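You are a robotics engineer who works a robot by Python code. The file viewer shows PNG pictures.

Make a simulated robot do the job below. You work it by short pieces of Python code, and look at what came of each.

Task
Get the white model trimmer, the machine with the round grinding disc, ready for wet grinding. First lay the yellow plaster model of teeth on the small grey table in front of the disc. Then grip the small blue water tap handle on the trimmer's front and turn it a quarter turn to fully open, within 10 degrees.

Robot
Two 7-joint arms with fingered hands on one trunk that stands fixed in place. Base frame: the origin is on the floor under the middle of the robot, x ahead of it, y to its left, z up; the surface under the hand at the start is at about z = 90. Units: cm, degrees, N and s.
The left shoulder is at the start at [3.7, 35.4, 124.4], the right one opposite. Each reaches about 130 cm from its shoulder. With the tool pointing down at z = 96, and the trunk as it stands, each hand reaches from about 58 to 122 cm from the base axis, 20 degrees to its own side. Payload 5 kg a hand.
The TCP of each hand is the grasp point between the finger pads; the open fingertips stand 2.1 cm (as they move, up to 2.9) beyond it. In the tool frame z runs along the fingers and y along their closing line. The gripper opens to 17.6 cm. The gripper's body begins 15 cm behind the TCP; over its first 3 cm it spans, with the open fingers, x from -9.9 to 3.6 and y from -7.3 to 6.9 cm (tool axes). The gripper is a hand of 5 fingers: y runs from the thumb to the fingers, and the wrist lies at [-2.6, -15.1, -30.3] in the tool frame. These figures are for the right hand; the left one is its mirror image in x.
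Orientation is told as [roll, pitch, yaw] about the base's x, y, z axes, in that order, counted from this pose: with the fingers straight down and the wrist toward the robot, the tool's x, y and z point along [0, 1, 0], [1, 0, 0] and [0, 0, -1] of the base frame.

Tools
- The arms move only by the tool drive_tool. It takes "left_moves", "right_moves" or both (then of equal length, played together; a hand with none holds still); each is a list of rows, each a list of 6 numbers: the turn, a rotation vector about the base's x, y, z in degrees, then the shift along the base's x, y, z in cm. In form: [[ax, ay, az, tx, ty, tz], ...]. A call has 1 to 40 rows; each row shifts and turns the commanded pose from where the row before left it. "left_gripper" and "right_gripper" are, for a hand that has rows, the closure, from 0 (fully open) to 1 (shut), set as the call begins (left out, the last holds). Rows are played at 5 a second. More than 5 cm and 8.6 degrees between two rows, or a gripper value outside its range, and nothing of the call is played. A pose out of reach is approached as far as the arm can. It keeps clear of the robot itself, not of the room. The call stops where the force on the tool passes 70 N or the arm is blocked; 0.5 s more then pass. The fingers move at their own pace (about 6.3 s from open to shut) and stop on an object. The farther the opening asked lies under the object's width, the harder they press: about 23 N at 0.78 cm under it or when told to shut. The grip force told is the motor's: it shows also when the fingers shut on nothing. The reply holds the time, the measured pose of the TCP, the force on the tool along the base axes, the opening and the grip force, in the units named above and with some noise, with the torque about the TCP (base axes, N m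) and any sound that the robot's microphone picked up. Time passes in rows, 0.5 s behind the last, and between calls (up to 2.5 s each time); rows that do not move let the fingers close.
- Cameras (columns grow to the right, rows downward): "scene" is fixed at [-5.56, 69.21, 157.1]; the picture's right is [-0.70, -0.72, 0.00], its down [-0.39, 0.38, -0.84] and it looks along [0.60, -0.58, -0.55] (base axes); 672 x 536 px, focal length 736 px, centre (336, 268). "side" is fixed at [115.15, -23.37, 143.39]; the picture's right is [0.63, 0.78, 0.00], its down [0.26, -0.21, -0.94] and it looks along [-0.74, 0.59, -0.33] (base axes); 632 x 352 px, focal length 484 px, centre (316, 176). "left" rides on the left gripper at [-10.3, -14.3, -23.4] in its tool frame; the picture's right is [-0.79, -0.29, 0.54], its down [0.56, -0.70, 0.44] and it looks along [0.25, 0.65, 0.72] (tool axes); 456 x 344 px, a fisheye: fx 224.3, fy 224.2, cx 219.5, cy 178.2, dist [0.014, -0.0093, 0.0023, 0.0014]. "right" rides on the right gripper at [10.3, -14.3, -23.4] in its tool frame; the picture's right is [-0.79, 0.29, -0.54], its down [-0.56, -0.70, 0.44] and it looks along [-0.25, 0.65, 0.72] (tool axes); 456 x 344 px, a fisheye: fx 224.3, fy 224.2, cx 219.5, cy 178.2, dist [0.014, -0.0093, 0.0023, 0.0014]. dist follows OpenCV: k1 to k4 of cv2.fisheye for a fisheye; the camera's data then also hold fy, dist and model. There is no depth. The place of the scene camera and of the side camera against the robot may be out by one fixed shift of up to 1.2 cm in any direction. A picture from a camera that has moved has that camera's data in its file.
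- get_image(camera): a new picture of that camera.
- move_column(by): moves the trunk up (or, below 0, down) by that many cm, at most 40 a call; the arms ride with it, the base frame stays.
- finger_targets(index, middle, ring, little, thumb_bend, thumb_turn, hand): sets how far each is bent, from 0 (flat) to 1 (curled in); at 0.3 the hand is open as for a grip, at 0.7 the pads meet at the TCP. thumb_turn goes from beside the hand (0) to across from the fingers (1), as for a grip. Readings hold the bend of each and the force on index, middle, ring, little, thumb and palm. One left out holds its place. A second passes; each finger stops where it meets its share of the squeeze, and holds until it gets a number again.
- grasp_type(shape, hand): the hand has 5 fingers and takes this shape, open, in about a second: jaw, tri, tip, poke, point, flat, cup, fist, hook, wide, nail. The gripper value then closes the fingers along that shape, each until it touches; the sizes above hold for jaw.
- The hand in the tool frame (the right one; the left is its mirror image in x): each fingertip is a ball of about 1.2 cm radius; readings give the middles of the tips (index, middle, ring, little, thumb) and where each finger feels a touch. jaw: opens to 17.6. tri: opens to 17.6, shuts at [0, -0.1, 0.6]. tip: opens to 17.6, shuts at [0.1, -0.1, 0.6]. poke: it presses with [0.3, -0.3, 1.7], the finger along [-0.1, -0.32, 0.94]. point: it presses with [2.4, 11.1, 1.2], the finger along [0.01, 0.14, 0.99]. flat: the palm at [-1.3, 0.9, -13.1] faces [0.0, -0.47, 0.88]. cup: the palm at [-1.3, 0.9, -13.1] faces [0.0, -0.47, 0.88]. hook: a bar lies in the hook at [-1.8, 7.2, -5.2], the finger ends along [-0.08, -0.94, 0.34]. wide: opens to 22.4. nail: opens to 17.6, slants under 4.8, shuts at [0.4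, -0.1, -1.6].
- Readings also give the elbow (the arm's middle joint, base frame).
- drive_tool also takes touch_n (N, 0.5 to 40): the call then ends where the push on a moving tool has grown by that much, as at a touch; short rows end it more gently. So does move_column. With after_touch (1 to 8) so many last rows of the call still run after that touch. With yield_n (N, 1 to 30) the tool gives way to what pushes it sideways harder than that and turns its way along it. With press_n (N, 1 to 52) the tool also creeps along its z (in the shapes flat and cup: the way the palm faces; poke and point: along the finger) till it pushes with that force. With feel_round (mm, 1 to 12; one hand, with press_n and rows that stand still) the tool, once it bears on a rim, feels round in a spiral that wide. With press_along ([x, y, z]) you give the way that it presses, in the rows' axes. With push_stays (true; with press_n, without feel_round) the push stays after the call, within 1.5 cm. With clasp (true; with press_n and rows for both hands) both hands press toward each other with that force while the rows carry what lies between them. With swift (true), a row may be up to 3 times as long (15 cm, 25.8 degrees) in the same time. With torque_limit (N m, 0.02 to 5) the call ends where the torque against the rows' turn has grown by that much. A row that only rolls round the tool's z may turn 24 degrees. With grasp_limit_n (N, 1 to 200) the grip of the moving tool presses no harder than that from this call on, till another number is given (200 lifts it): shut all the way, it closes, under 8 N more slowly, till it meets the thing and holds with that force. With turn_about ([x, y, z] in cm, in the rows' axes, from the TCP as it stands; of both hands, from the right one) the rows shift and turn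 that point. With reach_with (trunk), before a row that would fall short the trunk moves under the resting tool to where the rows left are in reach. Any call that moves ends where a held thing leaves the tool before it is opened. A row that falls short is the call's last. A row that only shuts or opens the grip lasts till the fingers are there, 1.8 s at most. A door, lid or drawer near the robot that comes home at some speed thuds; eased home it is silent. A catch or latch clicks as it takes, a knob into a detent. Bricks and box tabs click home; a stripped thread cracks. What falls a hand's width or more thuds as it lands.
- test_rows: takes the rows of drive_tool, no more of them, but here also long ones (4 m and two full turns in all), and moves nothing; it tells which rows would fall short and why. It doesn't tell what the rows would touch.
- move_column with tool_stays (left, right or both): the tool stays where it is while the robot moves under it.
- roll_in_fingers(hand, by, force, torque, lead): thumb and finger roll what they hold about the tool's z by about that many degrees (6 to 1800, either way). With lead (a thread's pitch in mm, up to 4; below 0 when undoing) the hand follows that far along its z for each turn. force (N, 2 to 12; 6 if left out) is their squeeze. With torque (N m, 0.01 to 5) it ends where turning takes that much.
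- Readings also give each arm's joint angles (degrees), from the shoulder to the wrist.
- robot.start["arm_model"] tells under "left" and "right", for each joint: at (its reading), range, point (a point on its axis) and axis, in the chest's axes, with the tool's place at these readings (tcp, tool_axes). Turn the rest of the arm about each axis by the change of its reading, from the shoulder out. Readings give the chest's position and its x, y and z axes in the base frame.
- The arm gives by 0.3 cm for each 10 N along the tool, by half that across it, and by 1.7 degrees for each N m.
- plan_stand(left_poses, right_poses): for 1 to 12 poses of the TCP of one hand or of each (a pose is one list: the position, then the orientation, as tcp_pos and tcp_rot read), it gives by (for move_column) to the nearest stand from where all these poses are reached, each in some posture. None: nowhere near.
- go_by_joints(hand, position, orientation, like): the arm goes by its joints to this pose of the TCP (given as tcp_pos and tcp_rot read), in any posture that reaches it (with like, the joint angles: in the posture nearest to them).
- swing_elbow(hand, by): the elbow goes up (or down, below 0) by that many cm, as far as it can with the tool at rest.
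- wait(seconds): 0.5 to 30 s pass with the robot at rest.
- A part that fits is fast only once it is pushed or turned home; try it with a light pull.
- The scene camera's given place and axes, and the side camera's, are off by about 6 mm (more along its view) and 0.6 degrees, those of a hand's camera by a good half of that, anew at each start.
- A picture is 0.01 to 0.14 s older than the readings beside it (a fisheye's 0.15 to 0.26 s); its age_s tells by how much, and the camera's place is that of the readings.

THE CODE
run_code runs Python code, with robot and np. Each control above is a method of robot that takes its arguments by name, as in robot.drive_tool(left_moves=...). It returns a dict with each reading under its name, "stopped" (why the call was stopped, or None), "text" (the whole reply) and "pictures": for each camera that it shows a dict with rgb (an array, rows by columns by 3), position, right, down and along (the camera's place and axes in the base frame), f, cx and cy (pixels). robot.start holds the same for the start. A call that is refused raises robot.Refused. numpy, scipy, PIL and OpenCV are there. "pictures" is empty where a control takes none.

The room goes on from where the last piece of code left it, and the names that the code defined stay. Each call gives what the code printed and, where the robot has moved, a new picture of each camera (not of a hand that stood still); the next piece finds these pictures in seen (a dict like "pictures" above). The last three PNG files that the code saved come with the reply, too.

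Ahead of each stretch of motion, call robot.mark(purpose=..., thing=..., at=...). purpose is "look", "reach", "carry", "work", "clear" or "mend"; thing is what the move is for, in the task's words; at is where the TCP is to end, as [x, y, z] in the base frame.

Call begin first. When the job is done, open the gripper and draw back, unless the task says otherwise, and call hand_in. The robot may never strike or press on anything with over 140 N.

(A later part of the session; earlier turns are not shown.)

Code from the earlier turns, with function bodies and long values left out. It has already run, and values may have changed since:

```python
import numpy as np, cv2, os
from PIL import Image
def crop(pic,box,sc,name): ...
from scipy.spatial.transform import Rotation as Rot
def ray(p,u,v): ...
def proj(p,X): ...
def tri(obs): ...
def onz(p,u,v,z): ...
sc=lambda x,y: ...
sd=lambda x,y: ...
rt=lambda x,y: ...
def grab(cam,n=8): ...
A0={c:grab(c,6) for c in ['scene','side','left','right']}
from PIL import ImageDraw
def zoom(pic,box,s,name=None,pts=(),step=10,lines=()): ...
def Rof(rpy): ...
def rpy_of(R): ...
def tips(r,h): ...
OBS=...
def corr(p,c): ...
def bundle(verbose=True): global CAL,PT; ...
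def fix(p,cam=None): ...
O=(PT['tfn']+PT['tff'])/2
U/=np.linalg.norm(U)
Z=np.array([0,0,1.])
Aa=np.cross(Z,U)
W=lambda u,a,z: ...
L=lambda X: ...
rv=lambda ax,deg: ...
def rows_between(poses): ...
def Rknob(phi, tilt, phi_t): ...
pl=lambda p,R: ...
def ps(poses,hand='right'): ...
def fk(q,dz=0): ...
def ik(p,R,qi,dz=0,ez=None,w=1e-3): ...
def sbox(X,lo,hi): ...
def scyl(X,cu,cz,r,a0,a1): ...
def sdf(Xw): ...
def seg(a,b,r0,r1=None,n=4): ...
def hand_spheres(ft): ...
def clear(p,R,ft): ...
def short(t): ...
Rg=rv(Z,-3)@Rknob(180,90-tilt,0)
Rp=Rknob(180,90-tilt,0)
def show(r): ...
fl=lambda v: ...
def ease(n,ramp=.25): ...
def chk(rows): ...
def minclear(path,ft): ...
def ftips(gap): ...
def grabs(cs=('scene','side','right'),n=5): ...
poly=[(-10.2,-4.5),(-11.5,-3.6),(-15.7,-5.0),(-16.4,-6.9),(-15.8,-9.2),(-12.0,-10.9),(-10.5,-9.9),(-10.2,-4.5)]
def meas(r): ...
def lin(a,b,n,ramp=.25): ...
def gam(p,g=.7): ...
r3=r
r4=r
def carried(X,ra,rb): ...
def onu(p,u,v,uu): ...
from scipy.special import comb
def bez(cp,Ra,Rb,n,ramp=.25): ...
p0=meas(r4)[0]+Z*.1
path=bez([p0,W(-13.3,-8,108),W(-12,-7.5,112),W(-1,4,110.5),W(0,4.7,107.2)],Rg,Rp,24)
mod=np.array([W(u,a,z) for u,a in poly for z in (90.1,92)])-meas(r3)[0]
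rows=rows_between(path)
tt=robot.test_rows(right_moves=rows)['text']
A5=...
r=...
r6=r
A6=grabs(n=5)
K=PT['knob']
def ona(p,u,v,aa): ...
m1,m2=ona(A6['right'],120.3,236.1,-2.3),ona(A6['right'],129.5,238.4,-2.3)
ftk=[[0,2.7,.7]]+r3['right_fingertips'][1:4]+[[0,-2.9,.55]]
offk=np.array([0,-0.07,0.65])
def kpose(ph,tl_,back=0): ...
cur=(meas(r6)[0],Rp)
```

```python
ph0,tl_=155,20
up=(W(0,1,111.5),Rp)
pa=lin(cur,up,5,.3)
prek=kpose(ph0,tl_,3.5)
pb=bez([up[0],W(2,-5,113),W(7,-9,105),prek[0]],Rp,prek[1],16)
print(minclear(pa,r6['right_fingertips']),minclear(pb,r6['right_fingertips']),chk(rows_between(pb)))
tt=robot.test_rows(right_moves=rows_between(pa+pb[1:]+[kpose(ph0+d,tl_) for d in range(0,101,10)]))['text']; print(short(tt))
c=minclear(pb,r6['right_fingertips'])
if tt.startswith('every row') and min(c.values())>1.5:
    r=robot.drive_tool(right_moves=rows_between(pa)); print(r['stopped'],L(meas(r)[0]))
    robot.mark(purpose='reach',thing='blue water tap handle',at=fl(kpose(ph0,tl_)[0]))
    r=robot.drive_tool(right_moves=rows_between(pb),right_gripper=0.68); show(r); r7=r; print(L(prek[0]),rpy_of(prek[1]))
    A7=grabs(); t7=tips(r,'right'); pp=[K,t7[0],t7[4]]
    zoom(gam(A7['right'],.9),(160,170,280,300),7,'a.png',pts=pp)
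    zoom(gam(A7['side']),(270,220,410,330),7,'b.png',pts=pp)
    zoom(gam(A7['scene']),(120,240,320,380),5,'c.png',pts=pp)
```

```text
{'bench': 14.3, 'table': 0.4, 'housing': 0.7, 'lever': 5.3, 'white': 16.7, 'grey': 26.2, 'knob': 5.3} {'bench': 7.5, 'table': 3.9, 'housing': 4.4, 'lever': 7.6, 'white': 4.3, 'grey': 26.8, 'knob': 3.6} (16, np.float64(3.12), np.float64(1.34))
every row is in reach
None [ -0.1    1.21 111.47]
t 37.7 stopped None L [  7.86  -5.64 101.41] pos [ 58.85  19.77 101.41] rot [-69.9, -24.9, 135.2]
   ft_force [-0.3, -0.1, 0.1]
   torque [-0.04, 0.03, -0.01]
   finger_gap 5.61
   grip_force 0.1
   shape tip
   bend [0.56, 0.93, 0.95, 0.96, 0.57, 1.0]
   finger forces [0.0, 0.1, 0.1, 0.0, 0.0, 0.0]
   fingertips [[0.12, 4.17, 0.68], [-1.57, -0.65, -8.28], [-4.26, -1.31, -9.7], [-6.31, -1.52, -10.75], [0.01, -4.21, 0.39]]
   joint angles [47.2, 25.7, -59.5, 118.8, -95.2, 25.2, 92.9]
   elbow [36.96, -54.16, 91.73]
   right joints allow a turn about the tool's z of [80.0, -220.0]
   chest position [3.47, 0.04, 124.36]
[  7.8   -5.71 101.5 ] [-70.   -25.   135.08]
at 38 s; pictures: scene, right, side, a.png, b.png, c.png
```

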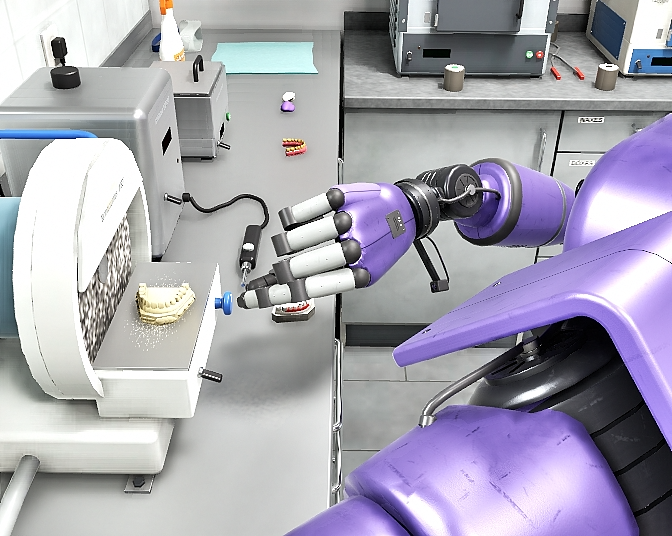

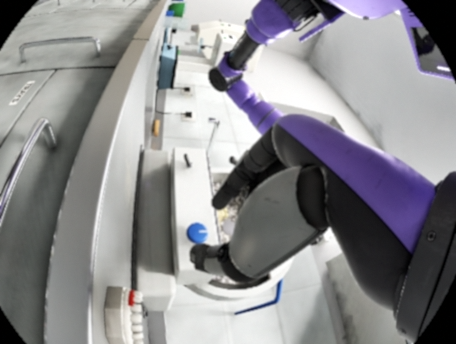

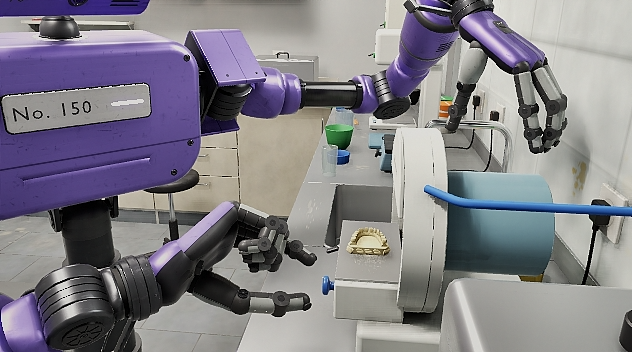

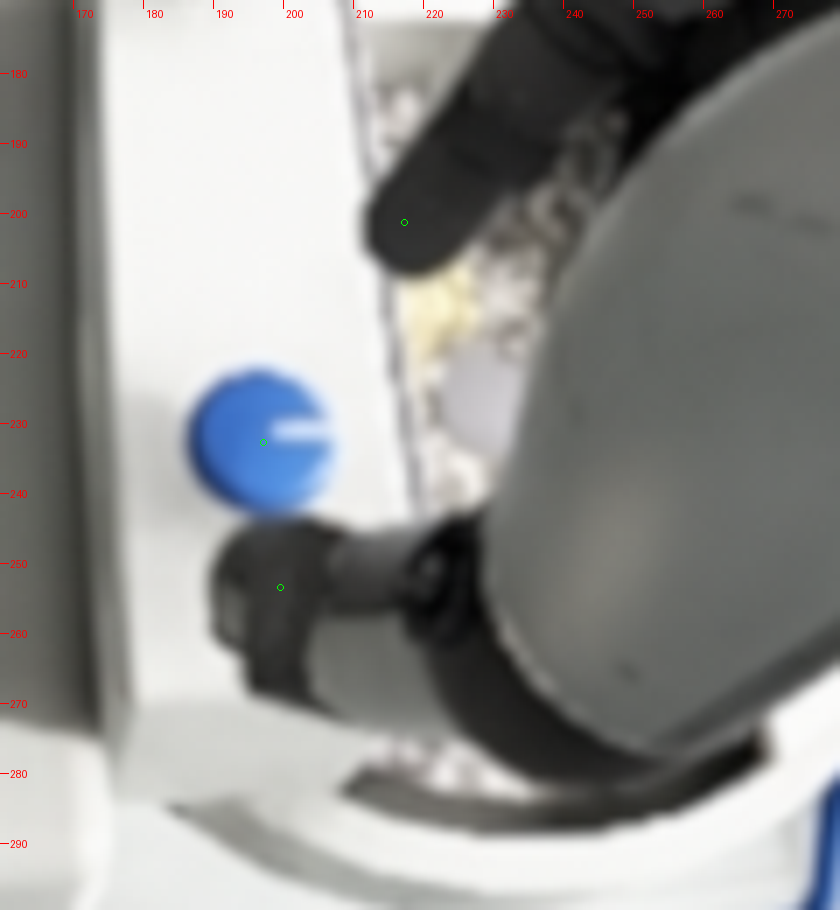

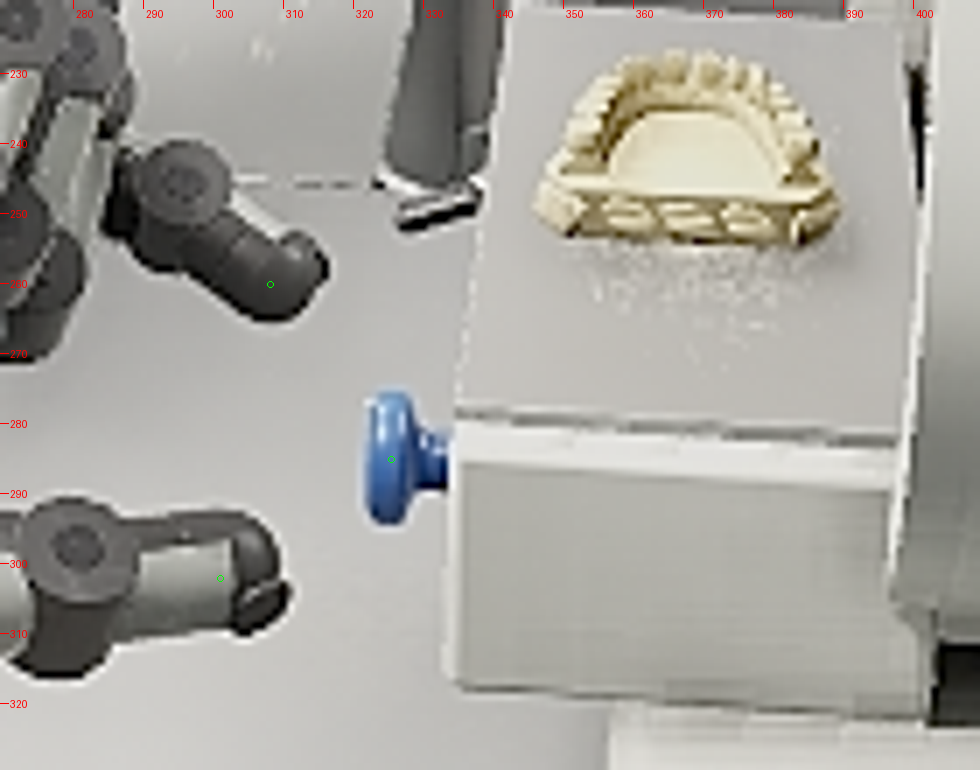

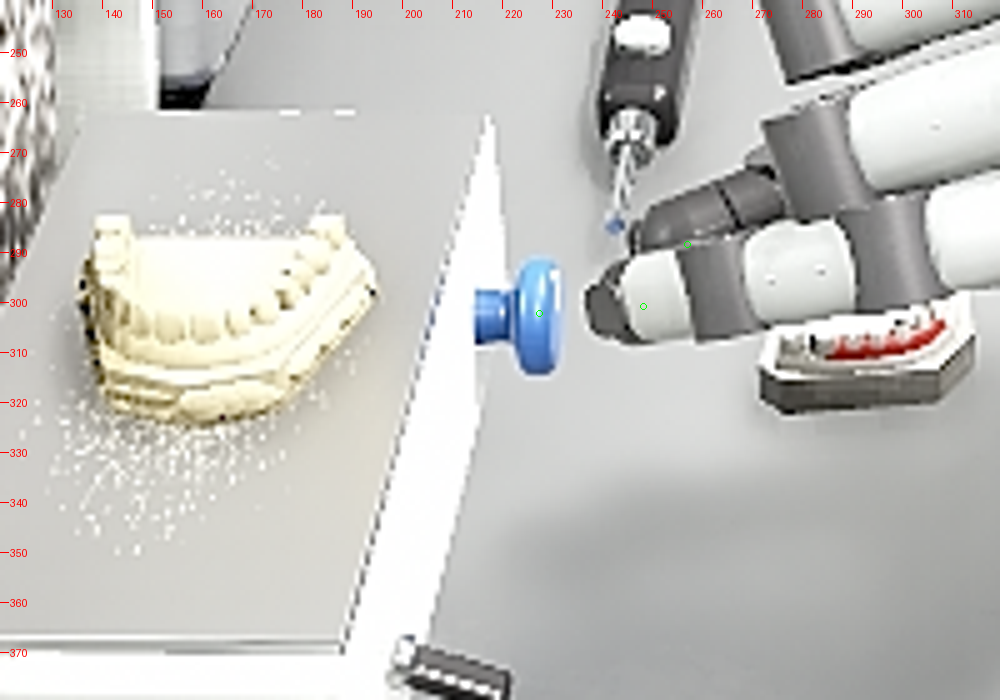

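```python
OBS['knob'].append((A7['right'],196.8,232.8)); bundle(False); K=PT['knob']; print(L(K))
offk=np.array([0.05,-0.05,0.85])
g=kpose(ph0,tl_)
r=robot.drive_tool(right_moves=rows_between(lin(prek,g,9)),touch_n=3); print(r['stopped'],L(meas(r)[0]),L(g[0]),r['right_ft_force'],r['right_finger forces'])
if not r['stopped']:
    r=robot.drive_tool(right_moves=[[0]*6]*6,right_gripper=1.0,grasp_limit_n=14)
show(r); r8=r; A8=grabs(); t8=tips(r,'right'); pp=[K,t8[0],t8[4]]
p,R=meas(r); print([L(p+R@np.array(t)) for t in r.get('right_touch',[]) if t])
zoom(gam(A8['right'],.9),(170,180,260,280),9,'a.png',pts=pp)
zoom(gam(A8['side']),(280,240,360,330),10,'b.png',pts=pp)
zoom(gam(A8['scene']),(190,260,290,350),9,'c.png',pts=pp)
```

```text
[  7.25  -1.72 100.15]
None [  7.32  -2.47 100.54] [  7.35  -2.58 100.48] [0.0, -0.4, -0.6] [0.0, 0.0, 0.0, 0.1, 0.1, 0.0]
t 42.7 stopped None L [  7.32  -2.5  100.51] pos [ 60.69  22.37 100.51] rot [-69.9, -24.9, 135.3]
   ft_force [-0.4, -0.8, -0.5]
   mean force [-0.18, -0.08, -0.07]
   torque [-0.04, -0.04, -0.03]
   finger_gap 2.49
   grip_force 13.8
   shape tip
   bend [0.65, 1.0, 1.0, 1.0, 0.64, 1.0]
   finger forces [11.0, 0.0, 0.0, 0.0, 11.0, 0.0]
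   fingertips [[0.15, 2.31, 0.77], [-1.55, -0.47, -10.11], [-4.42, -1.03, -11.38], [-6.48, -0.99, -12.28], [-0.02, -2.71, 0.56]]
   touch [[0.11, 1.36, 1.0], None, None, None, [-0.11, -1.73, 0.99]]
   joint angles [47.8, 22.4, -60.1, 114.4, -93.6, 25.3, 89.9]
   elbow [38.07, -51.6, 91.65]
   right joints allow a turn about the tool's z of [70.0, -220.0]
   chest position [3.47, 0.04, 124.36]
[array([  5.9 ,  -1.61, 100.68]), array([ 8.79, -1.53, 99.57])]
at 43 s; pictures: scene, right, side, a.png, b.png, c.png
```

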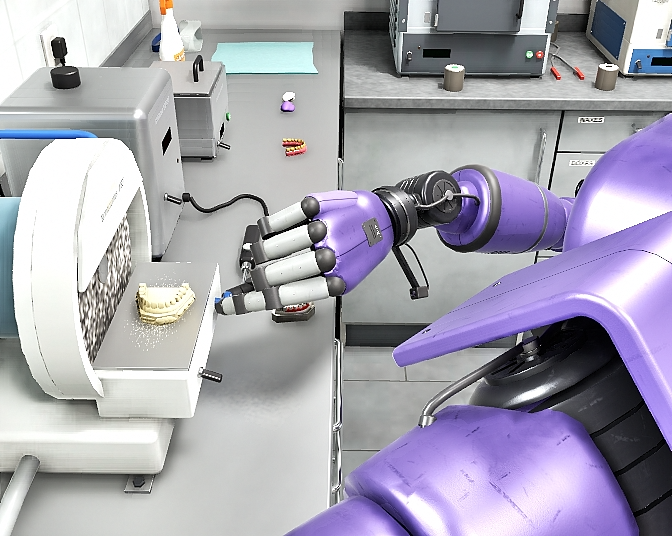

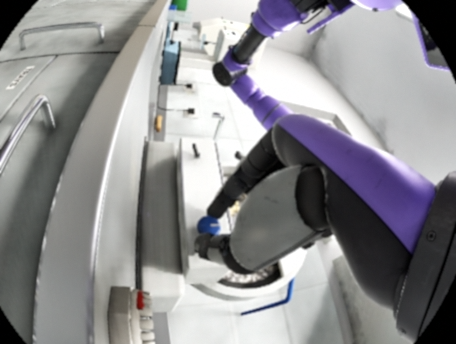

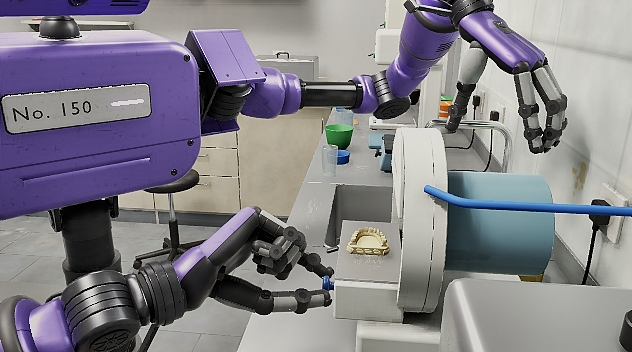

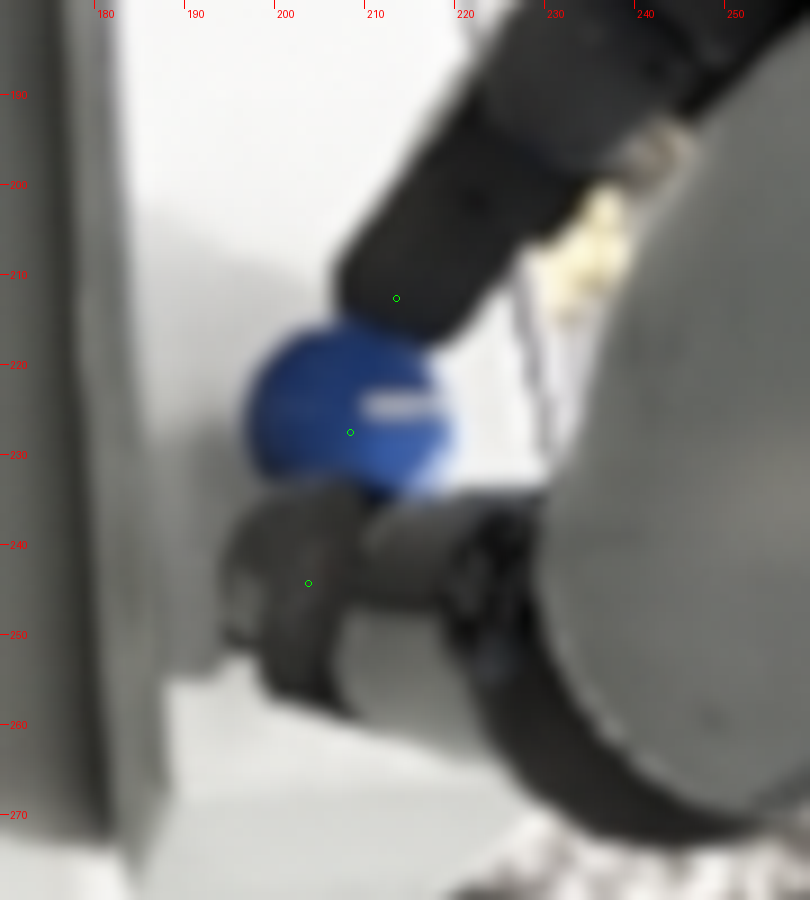

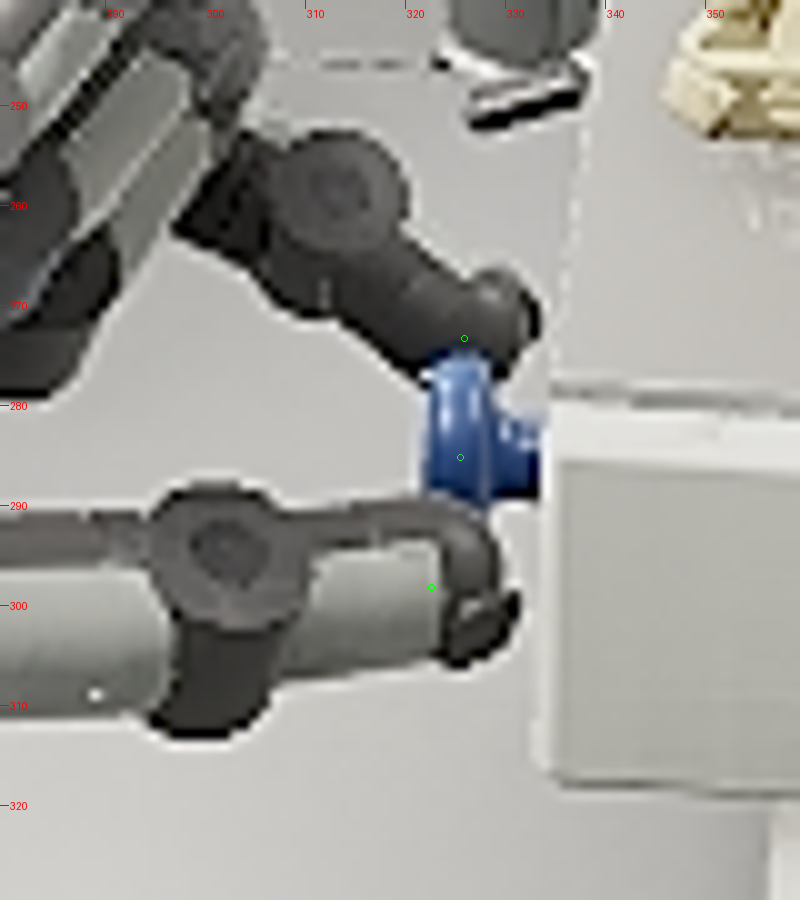

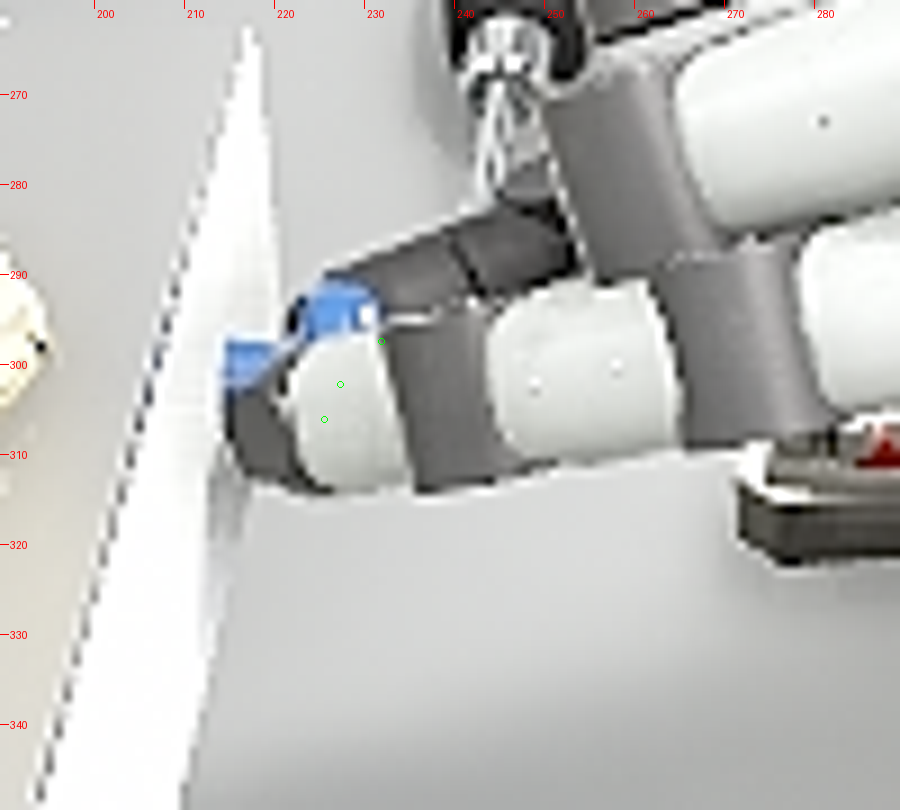

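```python
Kc=W(7.3,-1.65,100.14)
robot.mark(purpose='work',thing='blue water tap handle',at=fl(kpose(ph0+90,tl_)[0]))
def turn(steps,r,tq):
    return robot.drive_tool(right_moves=[[*map(float,-Aa*s_),0,0,0] for s_ in steps],turn_about=[float(x) for x in Kc-meas(r)[0]],torque_limit=tq)
def phi(r):
    y=meas(r)[1][:,1]; return np.degrees(np.arctan2(y@Z,y@U))%360
def face(p,name=None,half=3,n=480):
    q=fix(p); gs=np.linspace(-half,half,41); k=L(K)
    M=np.array([[proj(q,W(k[0]+a,-2.3,k[2]-b)) for a in gs] for b in gs],np.float32)
    from scipy.ndimage import map_coordinates
    ii=np.linspace(0,40,n); I,J=np.meshgrid(ii,ii,indexing='ij')
    mx=map_coordinates(M[...,0],[I,J],order=1).astype(np.float32); my=map_coordinates(M[...,1],[I,J],order=1).astype(np.float32)
    im=cv2.remap(p['rgb'].astype(np.float32),mx,my,cv2.INTER_CUBIC)
    return np.clip(im,0,255).astype(np.uint8)
r=turn([1,1.5,2,2,2.5,3,3,3,2],r8,0.2); show(r); r9=r; print('turned',phi(r)-phi(r8),'torque about axis',np.array(r['right_torque'])@Aa)
A9=grabs()
Image.fromarray(np.hstack([face(A8['right']),face(A9['right'])])).save('a.png')
```

```text
t 45.2 stopped stopped in row 9 (right hand): the torque grew by the amount asked; the commanded pose is now the measured one L [  7.28  -2.75 100.83] pos [ 60.48  22.23 100.83] rot [-70.4, -9.1, 135.1]
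   ft_force [-1.8, -1.0, 0.4]
   torque [0.1, 0.12, -0.06]
   finger_gap 2.5
   grip_force 13.9
   shape tip
   bend [0.65, 1.0, 1.0, 1.0, 0.64, 1.0]
   finger forces [11.2, 0.0, 0.0, 0.0, 11.3, 0.1]
   fingertips [[0.15, 2.31, 0.77], [-1.48, -0.42, -10.25], [-4.43, -0.62, -11.47], [-6.51, -0.89, -12.32], [0.17, -2.67, 0.48]]
   touch [[0.16, 1.42, 1.08], None, None, None, [0.17, -1.6, 0.99]]
   joint angles [53.9, 22.0, -62.9, 118.0, -112.0, 33.5, 100.6]
   elbow [41.12, -51.21, 95.21]
   right joints allow a turn about the tool's z of [80.0, -190.0]
   chest position [3.59, -0.02, 124.4]
   stopped in row 9 (right hand) the torque grew by the amount asked; the commanded pose is now the measured one
turned 15.800161486892648 torque about axis 0.15558296094177163
at 45 s; pictures: scene, right, side, a.png
```

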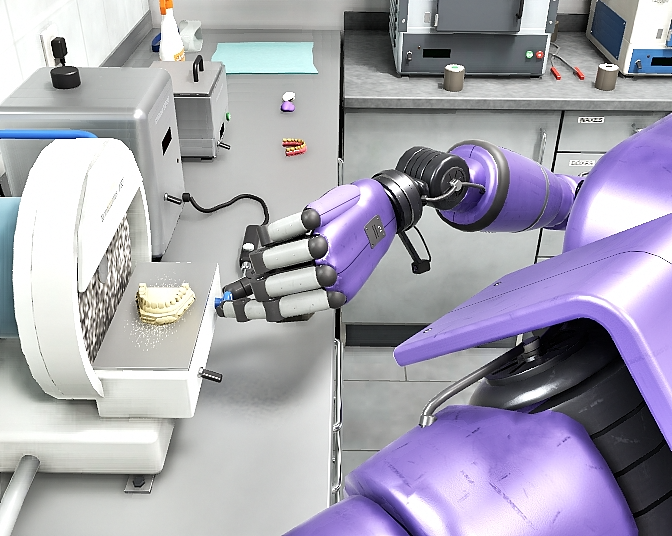

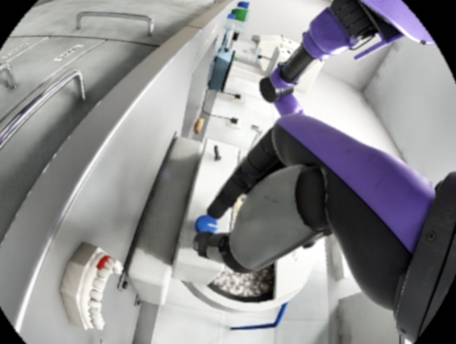

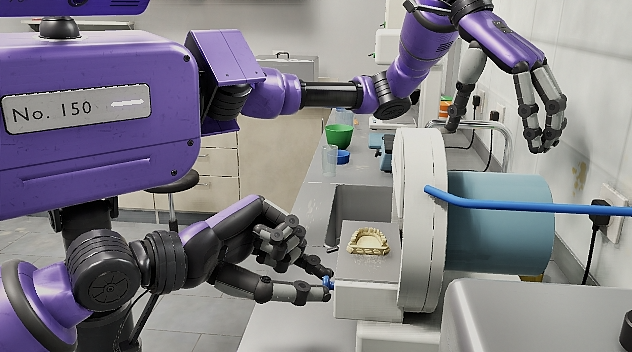

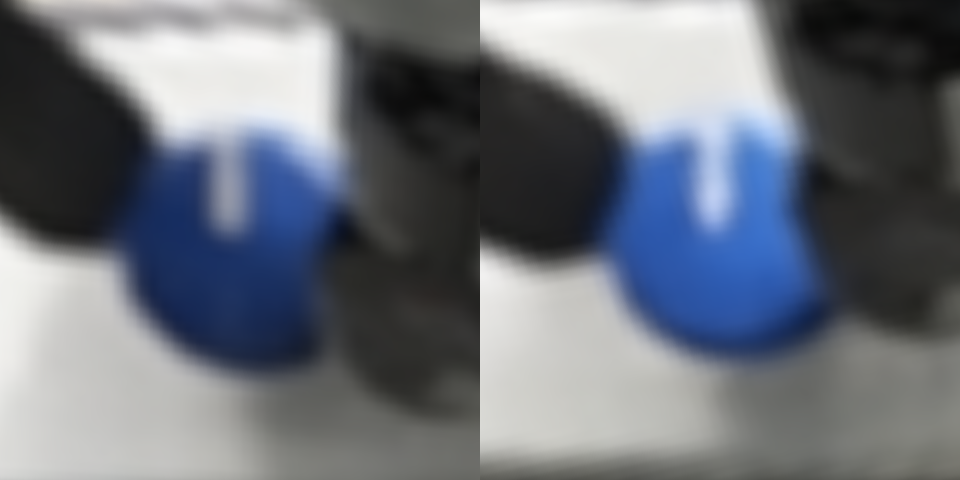

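```python
robot.mark(purpose='work',thing='blue water tap handle',at=fl(kpose(140,tl_)[0]))
r=turn([-1.5,-2.5,-3,-3.5,-3.5,-3.5,-3.5,-3,-2],r9,0.35); show(r); r10=r; print('phi',phi(r),'torque about axis',np.array(r['right_torque'])@Aa)
A10=grabs()
Image.fromarray(np.hstack([face(A9['right']),face(A10['right'])])).save('a.png')
```

```text
t 47.3 stopped None L [  7.54  -2.69 100.58] pos [ 60.71  22.09 100.58] rot [-70.6, -34.8, 135.2]
   ft_force [-5.1, -1.8, -0.8]
   torque [-0.08, 0.02, -0.05]
   finger_gap 2.56
   grip_force 12.8
   shape tip
   bend [0.65, 1.0, 1.0, 1.0, 0.64, 1.0]
   finger forces [11.3, 0.1, 0.0, 0.1, 12.0, 0.0]
   fingertips [[0.1, 2.22, 0.67], [-1.48, -0.42, -10.25], [-4.43, -0.62, -11.47], [-6.51, -0.89, -12.32], [-0.18, -2.48, 0.42]]
   touch [[0.25, 1.42, 1.07], None, None, None, [-0.04, -1.55, 0.9]]
   joint angles [42.3, 21.5, -56.8, 112.9, -80.8, 22.5, 80.1]
   elbow [34.99, -51.23, 87.87]
   right joints allow a turn about the tool's z of [150.0, -230.0]
   chest position [3.46, -0.03, 124.24]
phi 145.19994060118748 torque about axis -0.042328272195397865
at 47 s; pictures: scene, right, side, a.png
```

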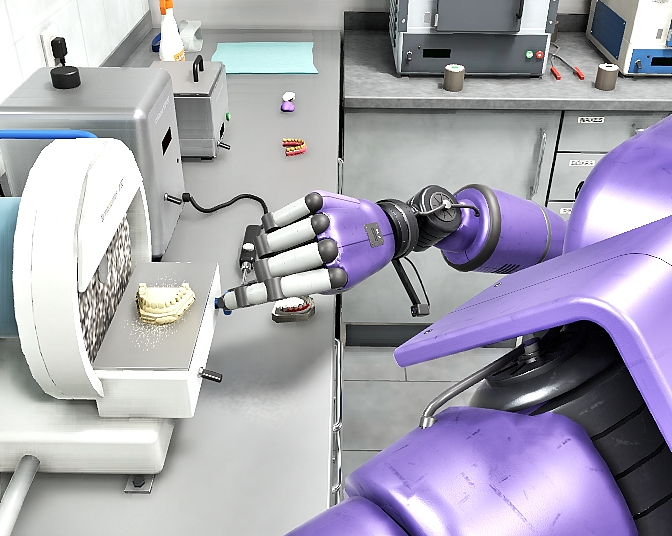

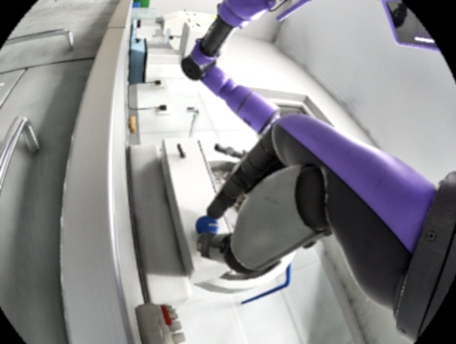

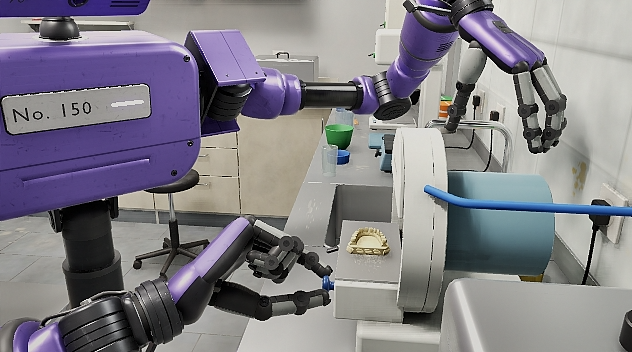

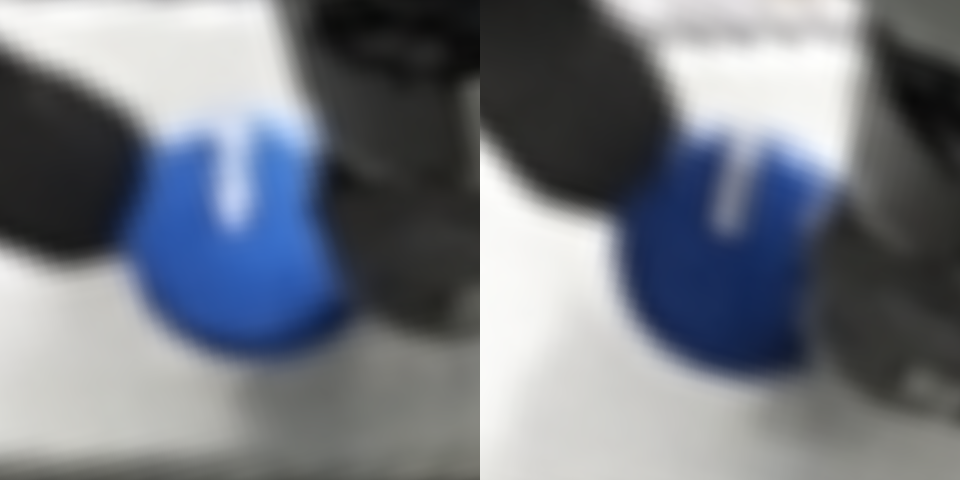

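```python
def toolview(pic,r,x=0,s_=18):
    p,R=meas(r); q=fix(pic); zs=np.arange(-40,4,1/s_); ys=np.arange(12,-26,-1/s_)
    Zg,Yg=np.meshgrid(zs,ys); X=p+x*R[:,0]+Yg[...,None]*R[:,1]+Zg[...,None]*R[:,2]-q['position']
    w=X@q['along']; mx=(q['cx']+q['f']*(X@q['right'])/w).astype(np.float32); my=(q['cy']+q['f']*(X@q['down'])/w).astype(np.float32)
    im=cv2.remap((255*(pic['rgb']/255)**.6).astype(np.float32),mx,my,cv2.INTER_LINEAR); im=Image.fromarray(im.clip(0,255).astype(np.uint8)); d=ImageDraw.Draw(im)
    for y in range(-25,11,5): d.line([0,(12-y)*s_,im.width,(12-y)*s_],fill='red'); d.text((2,(12-y)*s_),str(y),fill='yellow')
    for z in range(-35,4,5): d.line([(z+40)*s_,0,(z+40)*s_,im.height],fill='red'); d.text(((z+40)*s_+2,2),str(z),fill='yellow')
    return im
toolview(A10['side'],r10).save('a.png')
print('white model',L(tri([(fix(A9['right']),88,329),(fix(A0['right']),151,253)])[0]),[L(onz(fix(A0['scene']),u,v,90.2)) for u,v in[(272,318),(277,322),(306,320),(314,313)]])
def kp2(ph,t):
    R=Rknob(ph,t,0); return Kc-R@np.array([0.05,-0.07,1.0]),R
for tend in (0,-10,-15):
    ps_=[kp2(145+(60-145)*f,19.4+(tend-19.4)*f) for f in np.linspace(0,1,9)]
    print(tend,short(robot.test_rows(right_moves=rows_between([meas(r10)]+ps_[1:]))['text']))
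    for (p,R),f in zip(ps_,np.linspace(0,1,9)):
        sp=hand_spheres(r10['right_fingertips']); X=p+sp[:,:3]@R.T; D=sdf(X); i=np.argmin(D['bench']-sp[:,3])
        print('  ',round(145-85*f),clear(p,R,r10['right_fingertips']),sp[i])
```

```text
white model [22.91 -8.66 91.65] [array([17.05, -6.6 , 90.2 ]), array([16.06, -7.44, 90.2 ]), array([ 16.65, -11.84,  90.2 ]), array([ 18.48, -13.01,  90.2 ])]
0 every row is in reach
   145 {'bench': 7.2, 'table': 0.8, 'housing': 10.1, 'lever': 7.9, 'white': 4.0, 'grey': 27.9, 'knob': -0.7} [ 0.13 -5.34 -7.42  1.9 ]
   134 {'bench': 5.9, 'table': 0.8, 'housing': 10.1, 'lever': 8.9, 'white': 2.8, 'grey': 27.4, 'knob': -0.7} [ 0.13 -5.34 -7.42  1.9 ]
   124 {'bench': 4.4, 'table': 0.8, 'housing': 10.1, 'lever': 9.9, 'white': 1.7, 'grey': 26.8, 'knob': -0.7} [ -2.6  -7.  -20.    5.5]
   113 {'bench': 2.8, 'table': 0.8, 'housing': 10.1, 'lever': 10.8, 'white': 1.4, 'grey': 26.3, 'knob': -0.6} [ -2.6  -7.  -20.    5.5]
   102 {'bench': 1.7, 'table': 0.8, 'housing': 10.1, 'lever': 11.7, 'white': 2.0, 'grey': 26.1, 'knob': -0.6} [ -2.6  -7.  -20.    5.5]
   92 {'bench': 1.2, 'table': 0.8, 'housing': 10.1, 'lever': 12.5, 'white': 3.2, 'grey': 26.1, 'knob': -0.5} [ -2.6  -7.  -20.    5.5]
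   81 {'bench': 1.0, 'table': 0.8, 'housing': 10.1, 'lever': 12.5, 'white': 3.6, 'grey': 26.3, 'knob': -0.5} [ -2.6  -7.  -20.    5.5]
   71 {'bench': 1.1, 'table': 0.8, 'housing': 10.1, 'lever': 11.8, 'white': 2.7, 'grey': 26.7, 'knob': -0.4} [ -2.6  -7.  -20.    5.5]
   60 {'bench': 1.4, 'table': 0.8, 'housing': 10.1, 'lever': 11.0, 'white': 1.9, 'grey': 27.3, 'knob': -0.4} [ -2.6  -7.  -20.    5.5]
-10 every row is in reach
   145 {'bench': 7.2, 'table': 0.8, 'housing': 10.1, 'lever': 7.9, 'white': 4.0, 'grey': 27.9, 'knob': -0.7} [ 0.13 -5.34 -7.42  1.9 ]
   134 {'bench': 5.8, 'table': 0.8, 'housing': 10.1, 'lever': 8.9, 'white': 2.7, 'grey': 27.6, 'knob': -0.7} [ 0.13 -5.34 -7.42  1.9 ]
   124 {'bench': 4.2, 'table': 0.8, 'housing': 10.1, 'lever': 9.7, 'white': 1.7, 'grey': 27.1, 'knob': -0.7} [ -2.6  -7.  -20.    5.5]
   113 {'bench': 2.7, 'table': 0.8, 'housing': 10.1, 'lever': 10.6, 'white': 1.7, 'grey': 26.9, 'knob': -0.6} [ -2.6  -7.  -20.    5.5]
   102 {'bench': 1.8, 'table': 0.8, 'housing': 10.1, 'lever': 11.5, 'white': 2.8, 'grey': 27.0, 'knob': -0.6} [ -2.6  -7.  -20.    5.5]
   92 {'bench': 1.5, 'table': 0.8, 'housing': 10.1, 'lever': 12.3, 'white': 4.4, 'grey': 27.2, 'knob': -0.5} [ -2.6  -7.  -20.    5.5]
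   81 {'bench': 1.5, 'table': 0.8, 'housing': 10.1, 'lever': 12.1, 'white': 4.2, 'grey': 27.7, 'knob': -0.5} [ -2.6  -7.  -20.    5.5]
   71 {'bench': 1.8, 'table': 0.8, 'housing': 10.1, 'lever': 11.1, 'white': 3.6, 'grey': 28.3, 'knob': -0.4} [ -2.6  -7.  -20.    5.5]
   60 {'bench': 2.4, 'table': 0.8, 'housing': 10.1, 'lever': 10.1, 'white': 3.3, 'grey': 28.5, 'knob': -0.4} [ -2.6  -7.  -20.    5.5]
-15 every row is in reach
   145 {'bench': 7.2, 'table': 0.8, 'housing': 10.1, 'lever': 7.9, 'white': 4.0, 'grey': 27.9, 'knob': -0.7} [ 0.13 -5.34 -7.42  1.9 ]
   134 {'bench': 5.8, 'table': 0.8, 'housing': 10.1, 'lever': 8.8, 'white': 2.6, 'grey': 27.7, 'knob': -0.7} [ 0.13 -5.34 -7.42  1.9 ]
   124 {'bench': 4.0, 'table': 0.8, 'housing': 10.1, 'lever': 9.7, 'white': 1.7, 'grey': 27.3, 'knob': -0.7} [ -2.6  -7.  -20.    5.5]
   113 {'bench': 2.6, 'table': 0.8, 'housing': 10.1, 'lever': 10.5, 'white': 1.9, 'grey': 27.3, 'knob': -0.6} [ -2.6  -7.  -20.    5.5]
   102 {'bench': 1.9, 'table': 0.8, 'housing': 10.1, 'lever': 11.4, 'white': 3.3, 'grey': 27.4, 'knob': -0.6} [ -2.6  -7.  -20.    5.5]
   92 {'bench': 1.6, 'table': 0.8, 'housing': 10.1, 'lever': 12.2, 'white': 5.0, 'grey': 27.8, 'knob': -0.5} [ -2.6  -7.  -20.    5.5]
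   81 {'bench': 1.7, 'table': 0.8, 'housing': 10.1, 'lever': 11.8, 'white': 4.5, 'grey': 28.3, 'knob': -0.5} [ -2.6  -7.  -20.    5.5]
   71 {'bench': 2.0, 'table': 0.8, 'housing': 10.1, 'lever': 10.7, 'white': 4.1, 'grey': 29.0, 'knob': -0.4} [ -2.6  -7.  -20.    5.5]
   60 {'bench': 2.8, 'table': 0.8, 'housing': 10.1, 'lever': 9.6, 'white': 4.1, 'grey': 28.6, 'knob': -0.4} [ -2.6  -7.  -20.    5.5]
at 47 s; pictures: scene, side, a.png
```

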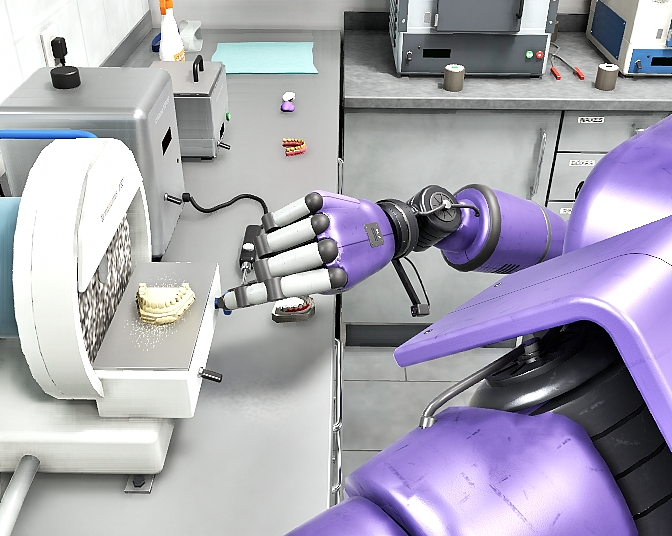

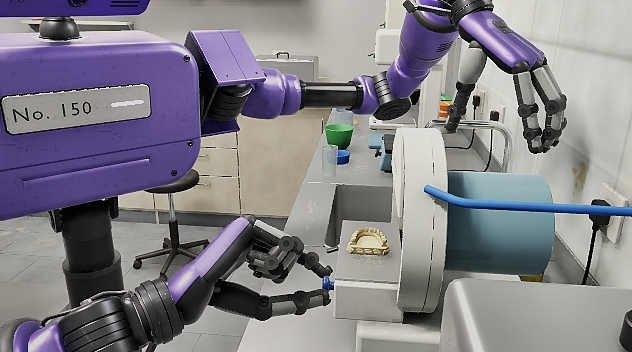

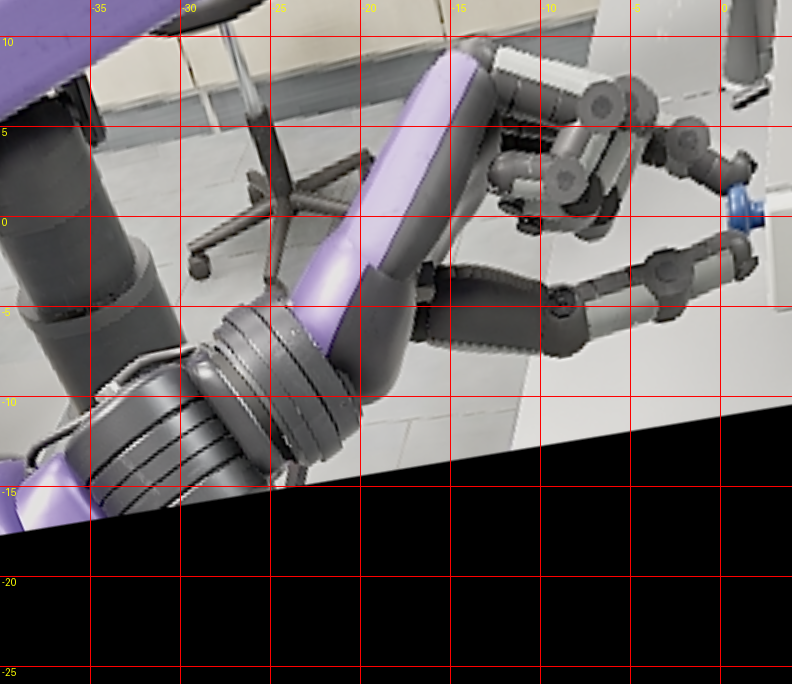

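```python
def turn2(r,ph1,t0,t1,n,tq,shift=np.zeros(3)):
    p0_=phi(r); Rs=[Rknob(p0_+(ph1-p0_)*f,t0+(t1-t0)*f,0) for f in np.r_[0,ease(n,.2)]]
    rows=[[*map(float,np.degrees(Rot.from_matrix(b@a.T).as_rotvec())),*map(float,shift/n)] for a,b in zip(Rs[:-1],Rs[1:])]
    return robot.drive_tool(right_moves=rows,turn_about=[float(x) for x in meas(r)[1]@np.array([0.05,-0.07,1.0])],torque_limit=tq)
def rep(r):
    p,R=meas(r); F=np.array(r['right_ft_force'])
    print('phi',round(phi(r),1),'axis torque',round(float(np.array(r['right_torque'])@Aa),3),'F in L',np.array([F@U,F@Aa,F[2]]),'grip pt',L(p+R@[0.05,-0.07,1.0]))
rep(r10)
robot.mark(purpose='work',thing='blue water tap handle',at=fl(kp2(66,0)[0]))
r=turn2(r10,98,19.4,5,16,0.3,shift=-U*.08-Z*.08); show(r); rep(r); r11=r
A11=grabs()
Image.fromarray(np.hstack([face(A10['right']),face(A11['right'])])).save('a.png')
zoom(gam(A11['side']),(180,220,360,352),6,'b.png')
```

```text
phi 145.2 axis torque -0.042 F in L [-2.34 -4.88 -0.8 ] grip pt [  7.38  -1.76 100.23]
t 51.0 stopped None L [  7.69  -2.85 100.29] pos [ 60.7   21.87 100.29] rot [-85.2, -82.2, 135.5]
   ft_force [-1.3, -5.2, -1.3]
   torque [-0.05, 0.06, 0.0]
   finger_gap 2.44
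   grip_force 13.9
   shape tip
   bend [0.66, 1.0, 1.0, 1.0, 0.64, 1.0]
   finger forces [10.6, 0.0, 0.0, 0.0, 11.6, 0.0]
   fingertips [[0.03, 2.06, 0.64], [-1.48, -0.42, -10.25], [-4.43, -0.62, -11.47], [-6.51, -0.89, -12.32], [-0.06, -2.64, 0.5]]
   touch [[0.24, 1.34, 1.01], None, None, None, [-0.01, -1.56, 0.88]]
   joint angles [4.8, -3.0, -36.3, 107.2, -45.1, 24.7, 42.5]
   elbow [7.32, -30.5, 74.56]
   right joints allow a turn about the tool's z of [30.0, -260.0]
   chest position [3.42, 0.09, 124.33]
phi 97.8 axis torque 0.007 F in L [ 2.75 -4.6  -1.3 ] grip pt [  7.56  -1.86 100.2 ]
at 51 s; pictures: scene, right, side, a.png, b.png
```

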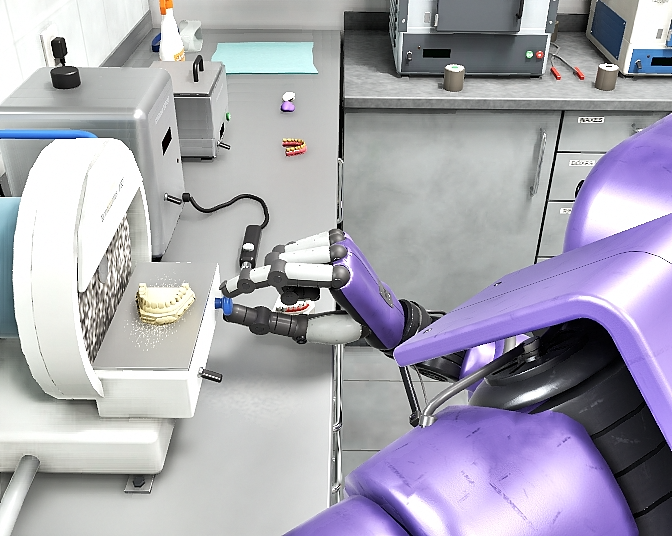

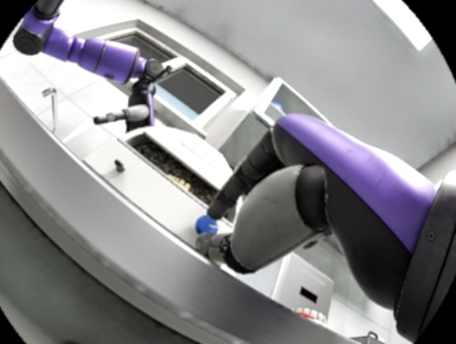

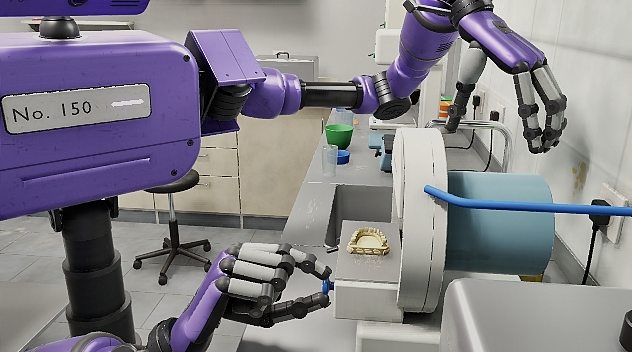

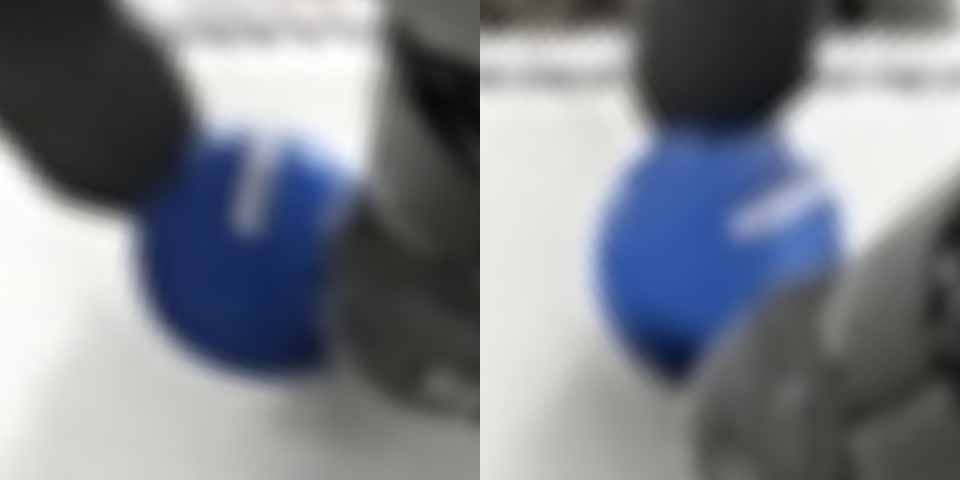

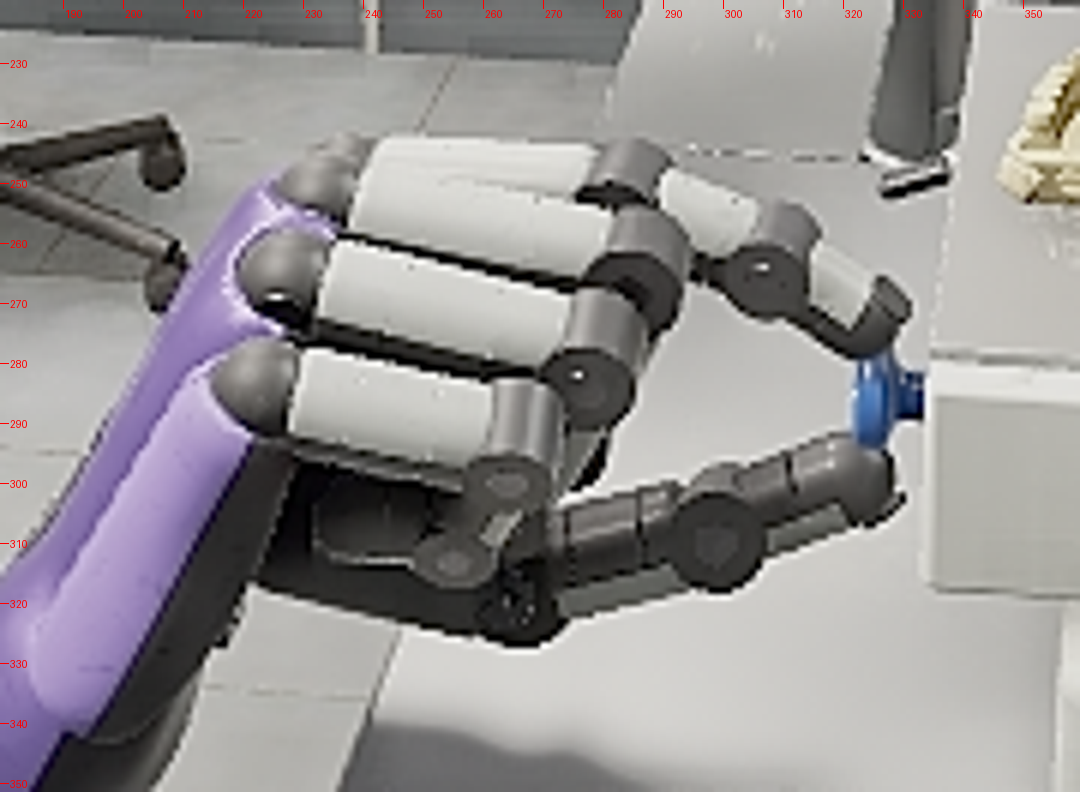

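```python
def markang(p,save=None):
    im=face(p).astype(float); n=im.shape[0]
    blue=((im[...,2]-im[...,0])>45).astype(np.uint8)
    cs,_=cv2.findContours(blue,cv2.RETR_EXTERNAL,cv2.CHAIN_APPROX_NONE); h=cv2.convexHull(max(cs,key=cv2.contourArea))
    M=np.zeros((n,n),np.uint8); cv2.fillConvexPoly(M,h,1); M=cv2.erode(M,cv2.getStructuringElement(cv2.MORPH_ELLIPSE,(45,45)))
    red=im[...,0]; base=np.median(red[M>0]); top=red[M>0].max(); w=np.clip(red-(base+top)/2,0,None)*M
    yy,xx=np.mgrid[:n,:n]; c=np.array([(w*xx).sum(),(w*yy).sum()])/w.sum()
    d=np.stack([xx-c[0],yy-c[1]],-1); C=np.einsum('ij,ijk,ijl->kl',w,d,d); v=np.linalg.eigh(C)[1][:,1]
    if v@(c-n/2)<0: v=-v
    return round(float(np.degrees(np.arctan2(v[0],-v[1]))),1)
print([markang(A['right']) for A in (A7,A8,A9,A10,A11)])
for tend in (10,5,0,-5):
    p,R=meas(r11); gp=p+R@[0.05,-0.07,1.0]
    Rs=[Rknob(ph,5+(tend-5)*(98-ph)/40,0) for ph in (90,80,72,68,65,62,59,56)]
    print(tend,short(robot.test_rows(right_moves=rows_between([(p,R)]+[(gp-Q@[0.05,-0.07,1.0],Q) for Q in Rs]))['text']))
```

```text
[2.5, 4.5, 2.5, 18.5, 67.7]
10 every row is in reach
5 every row is in reach
0 every row is in reach
-5 every row is in reach
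at 51 s; pictures: scene, side
```

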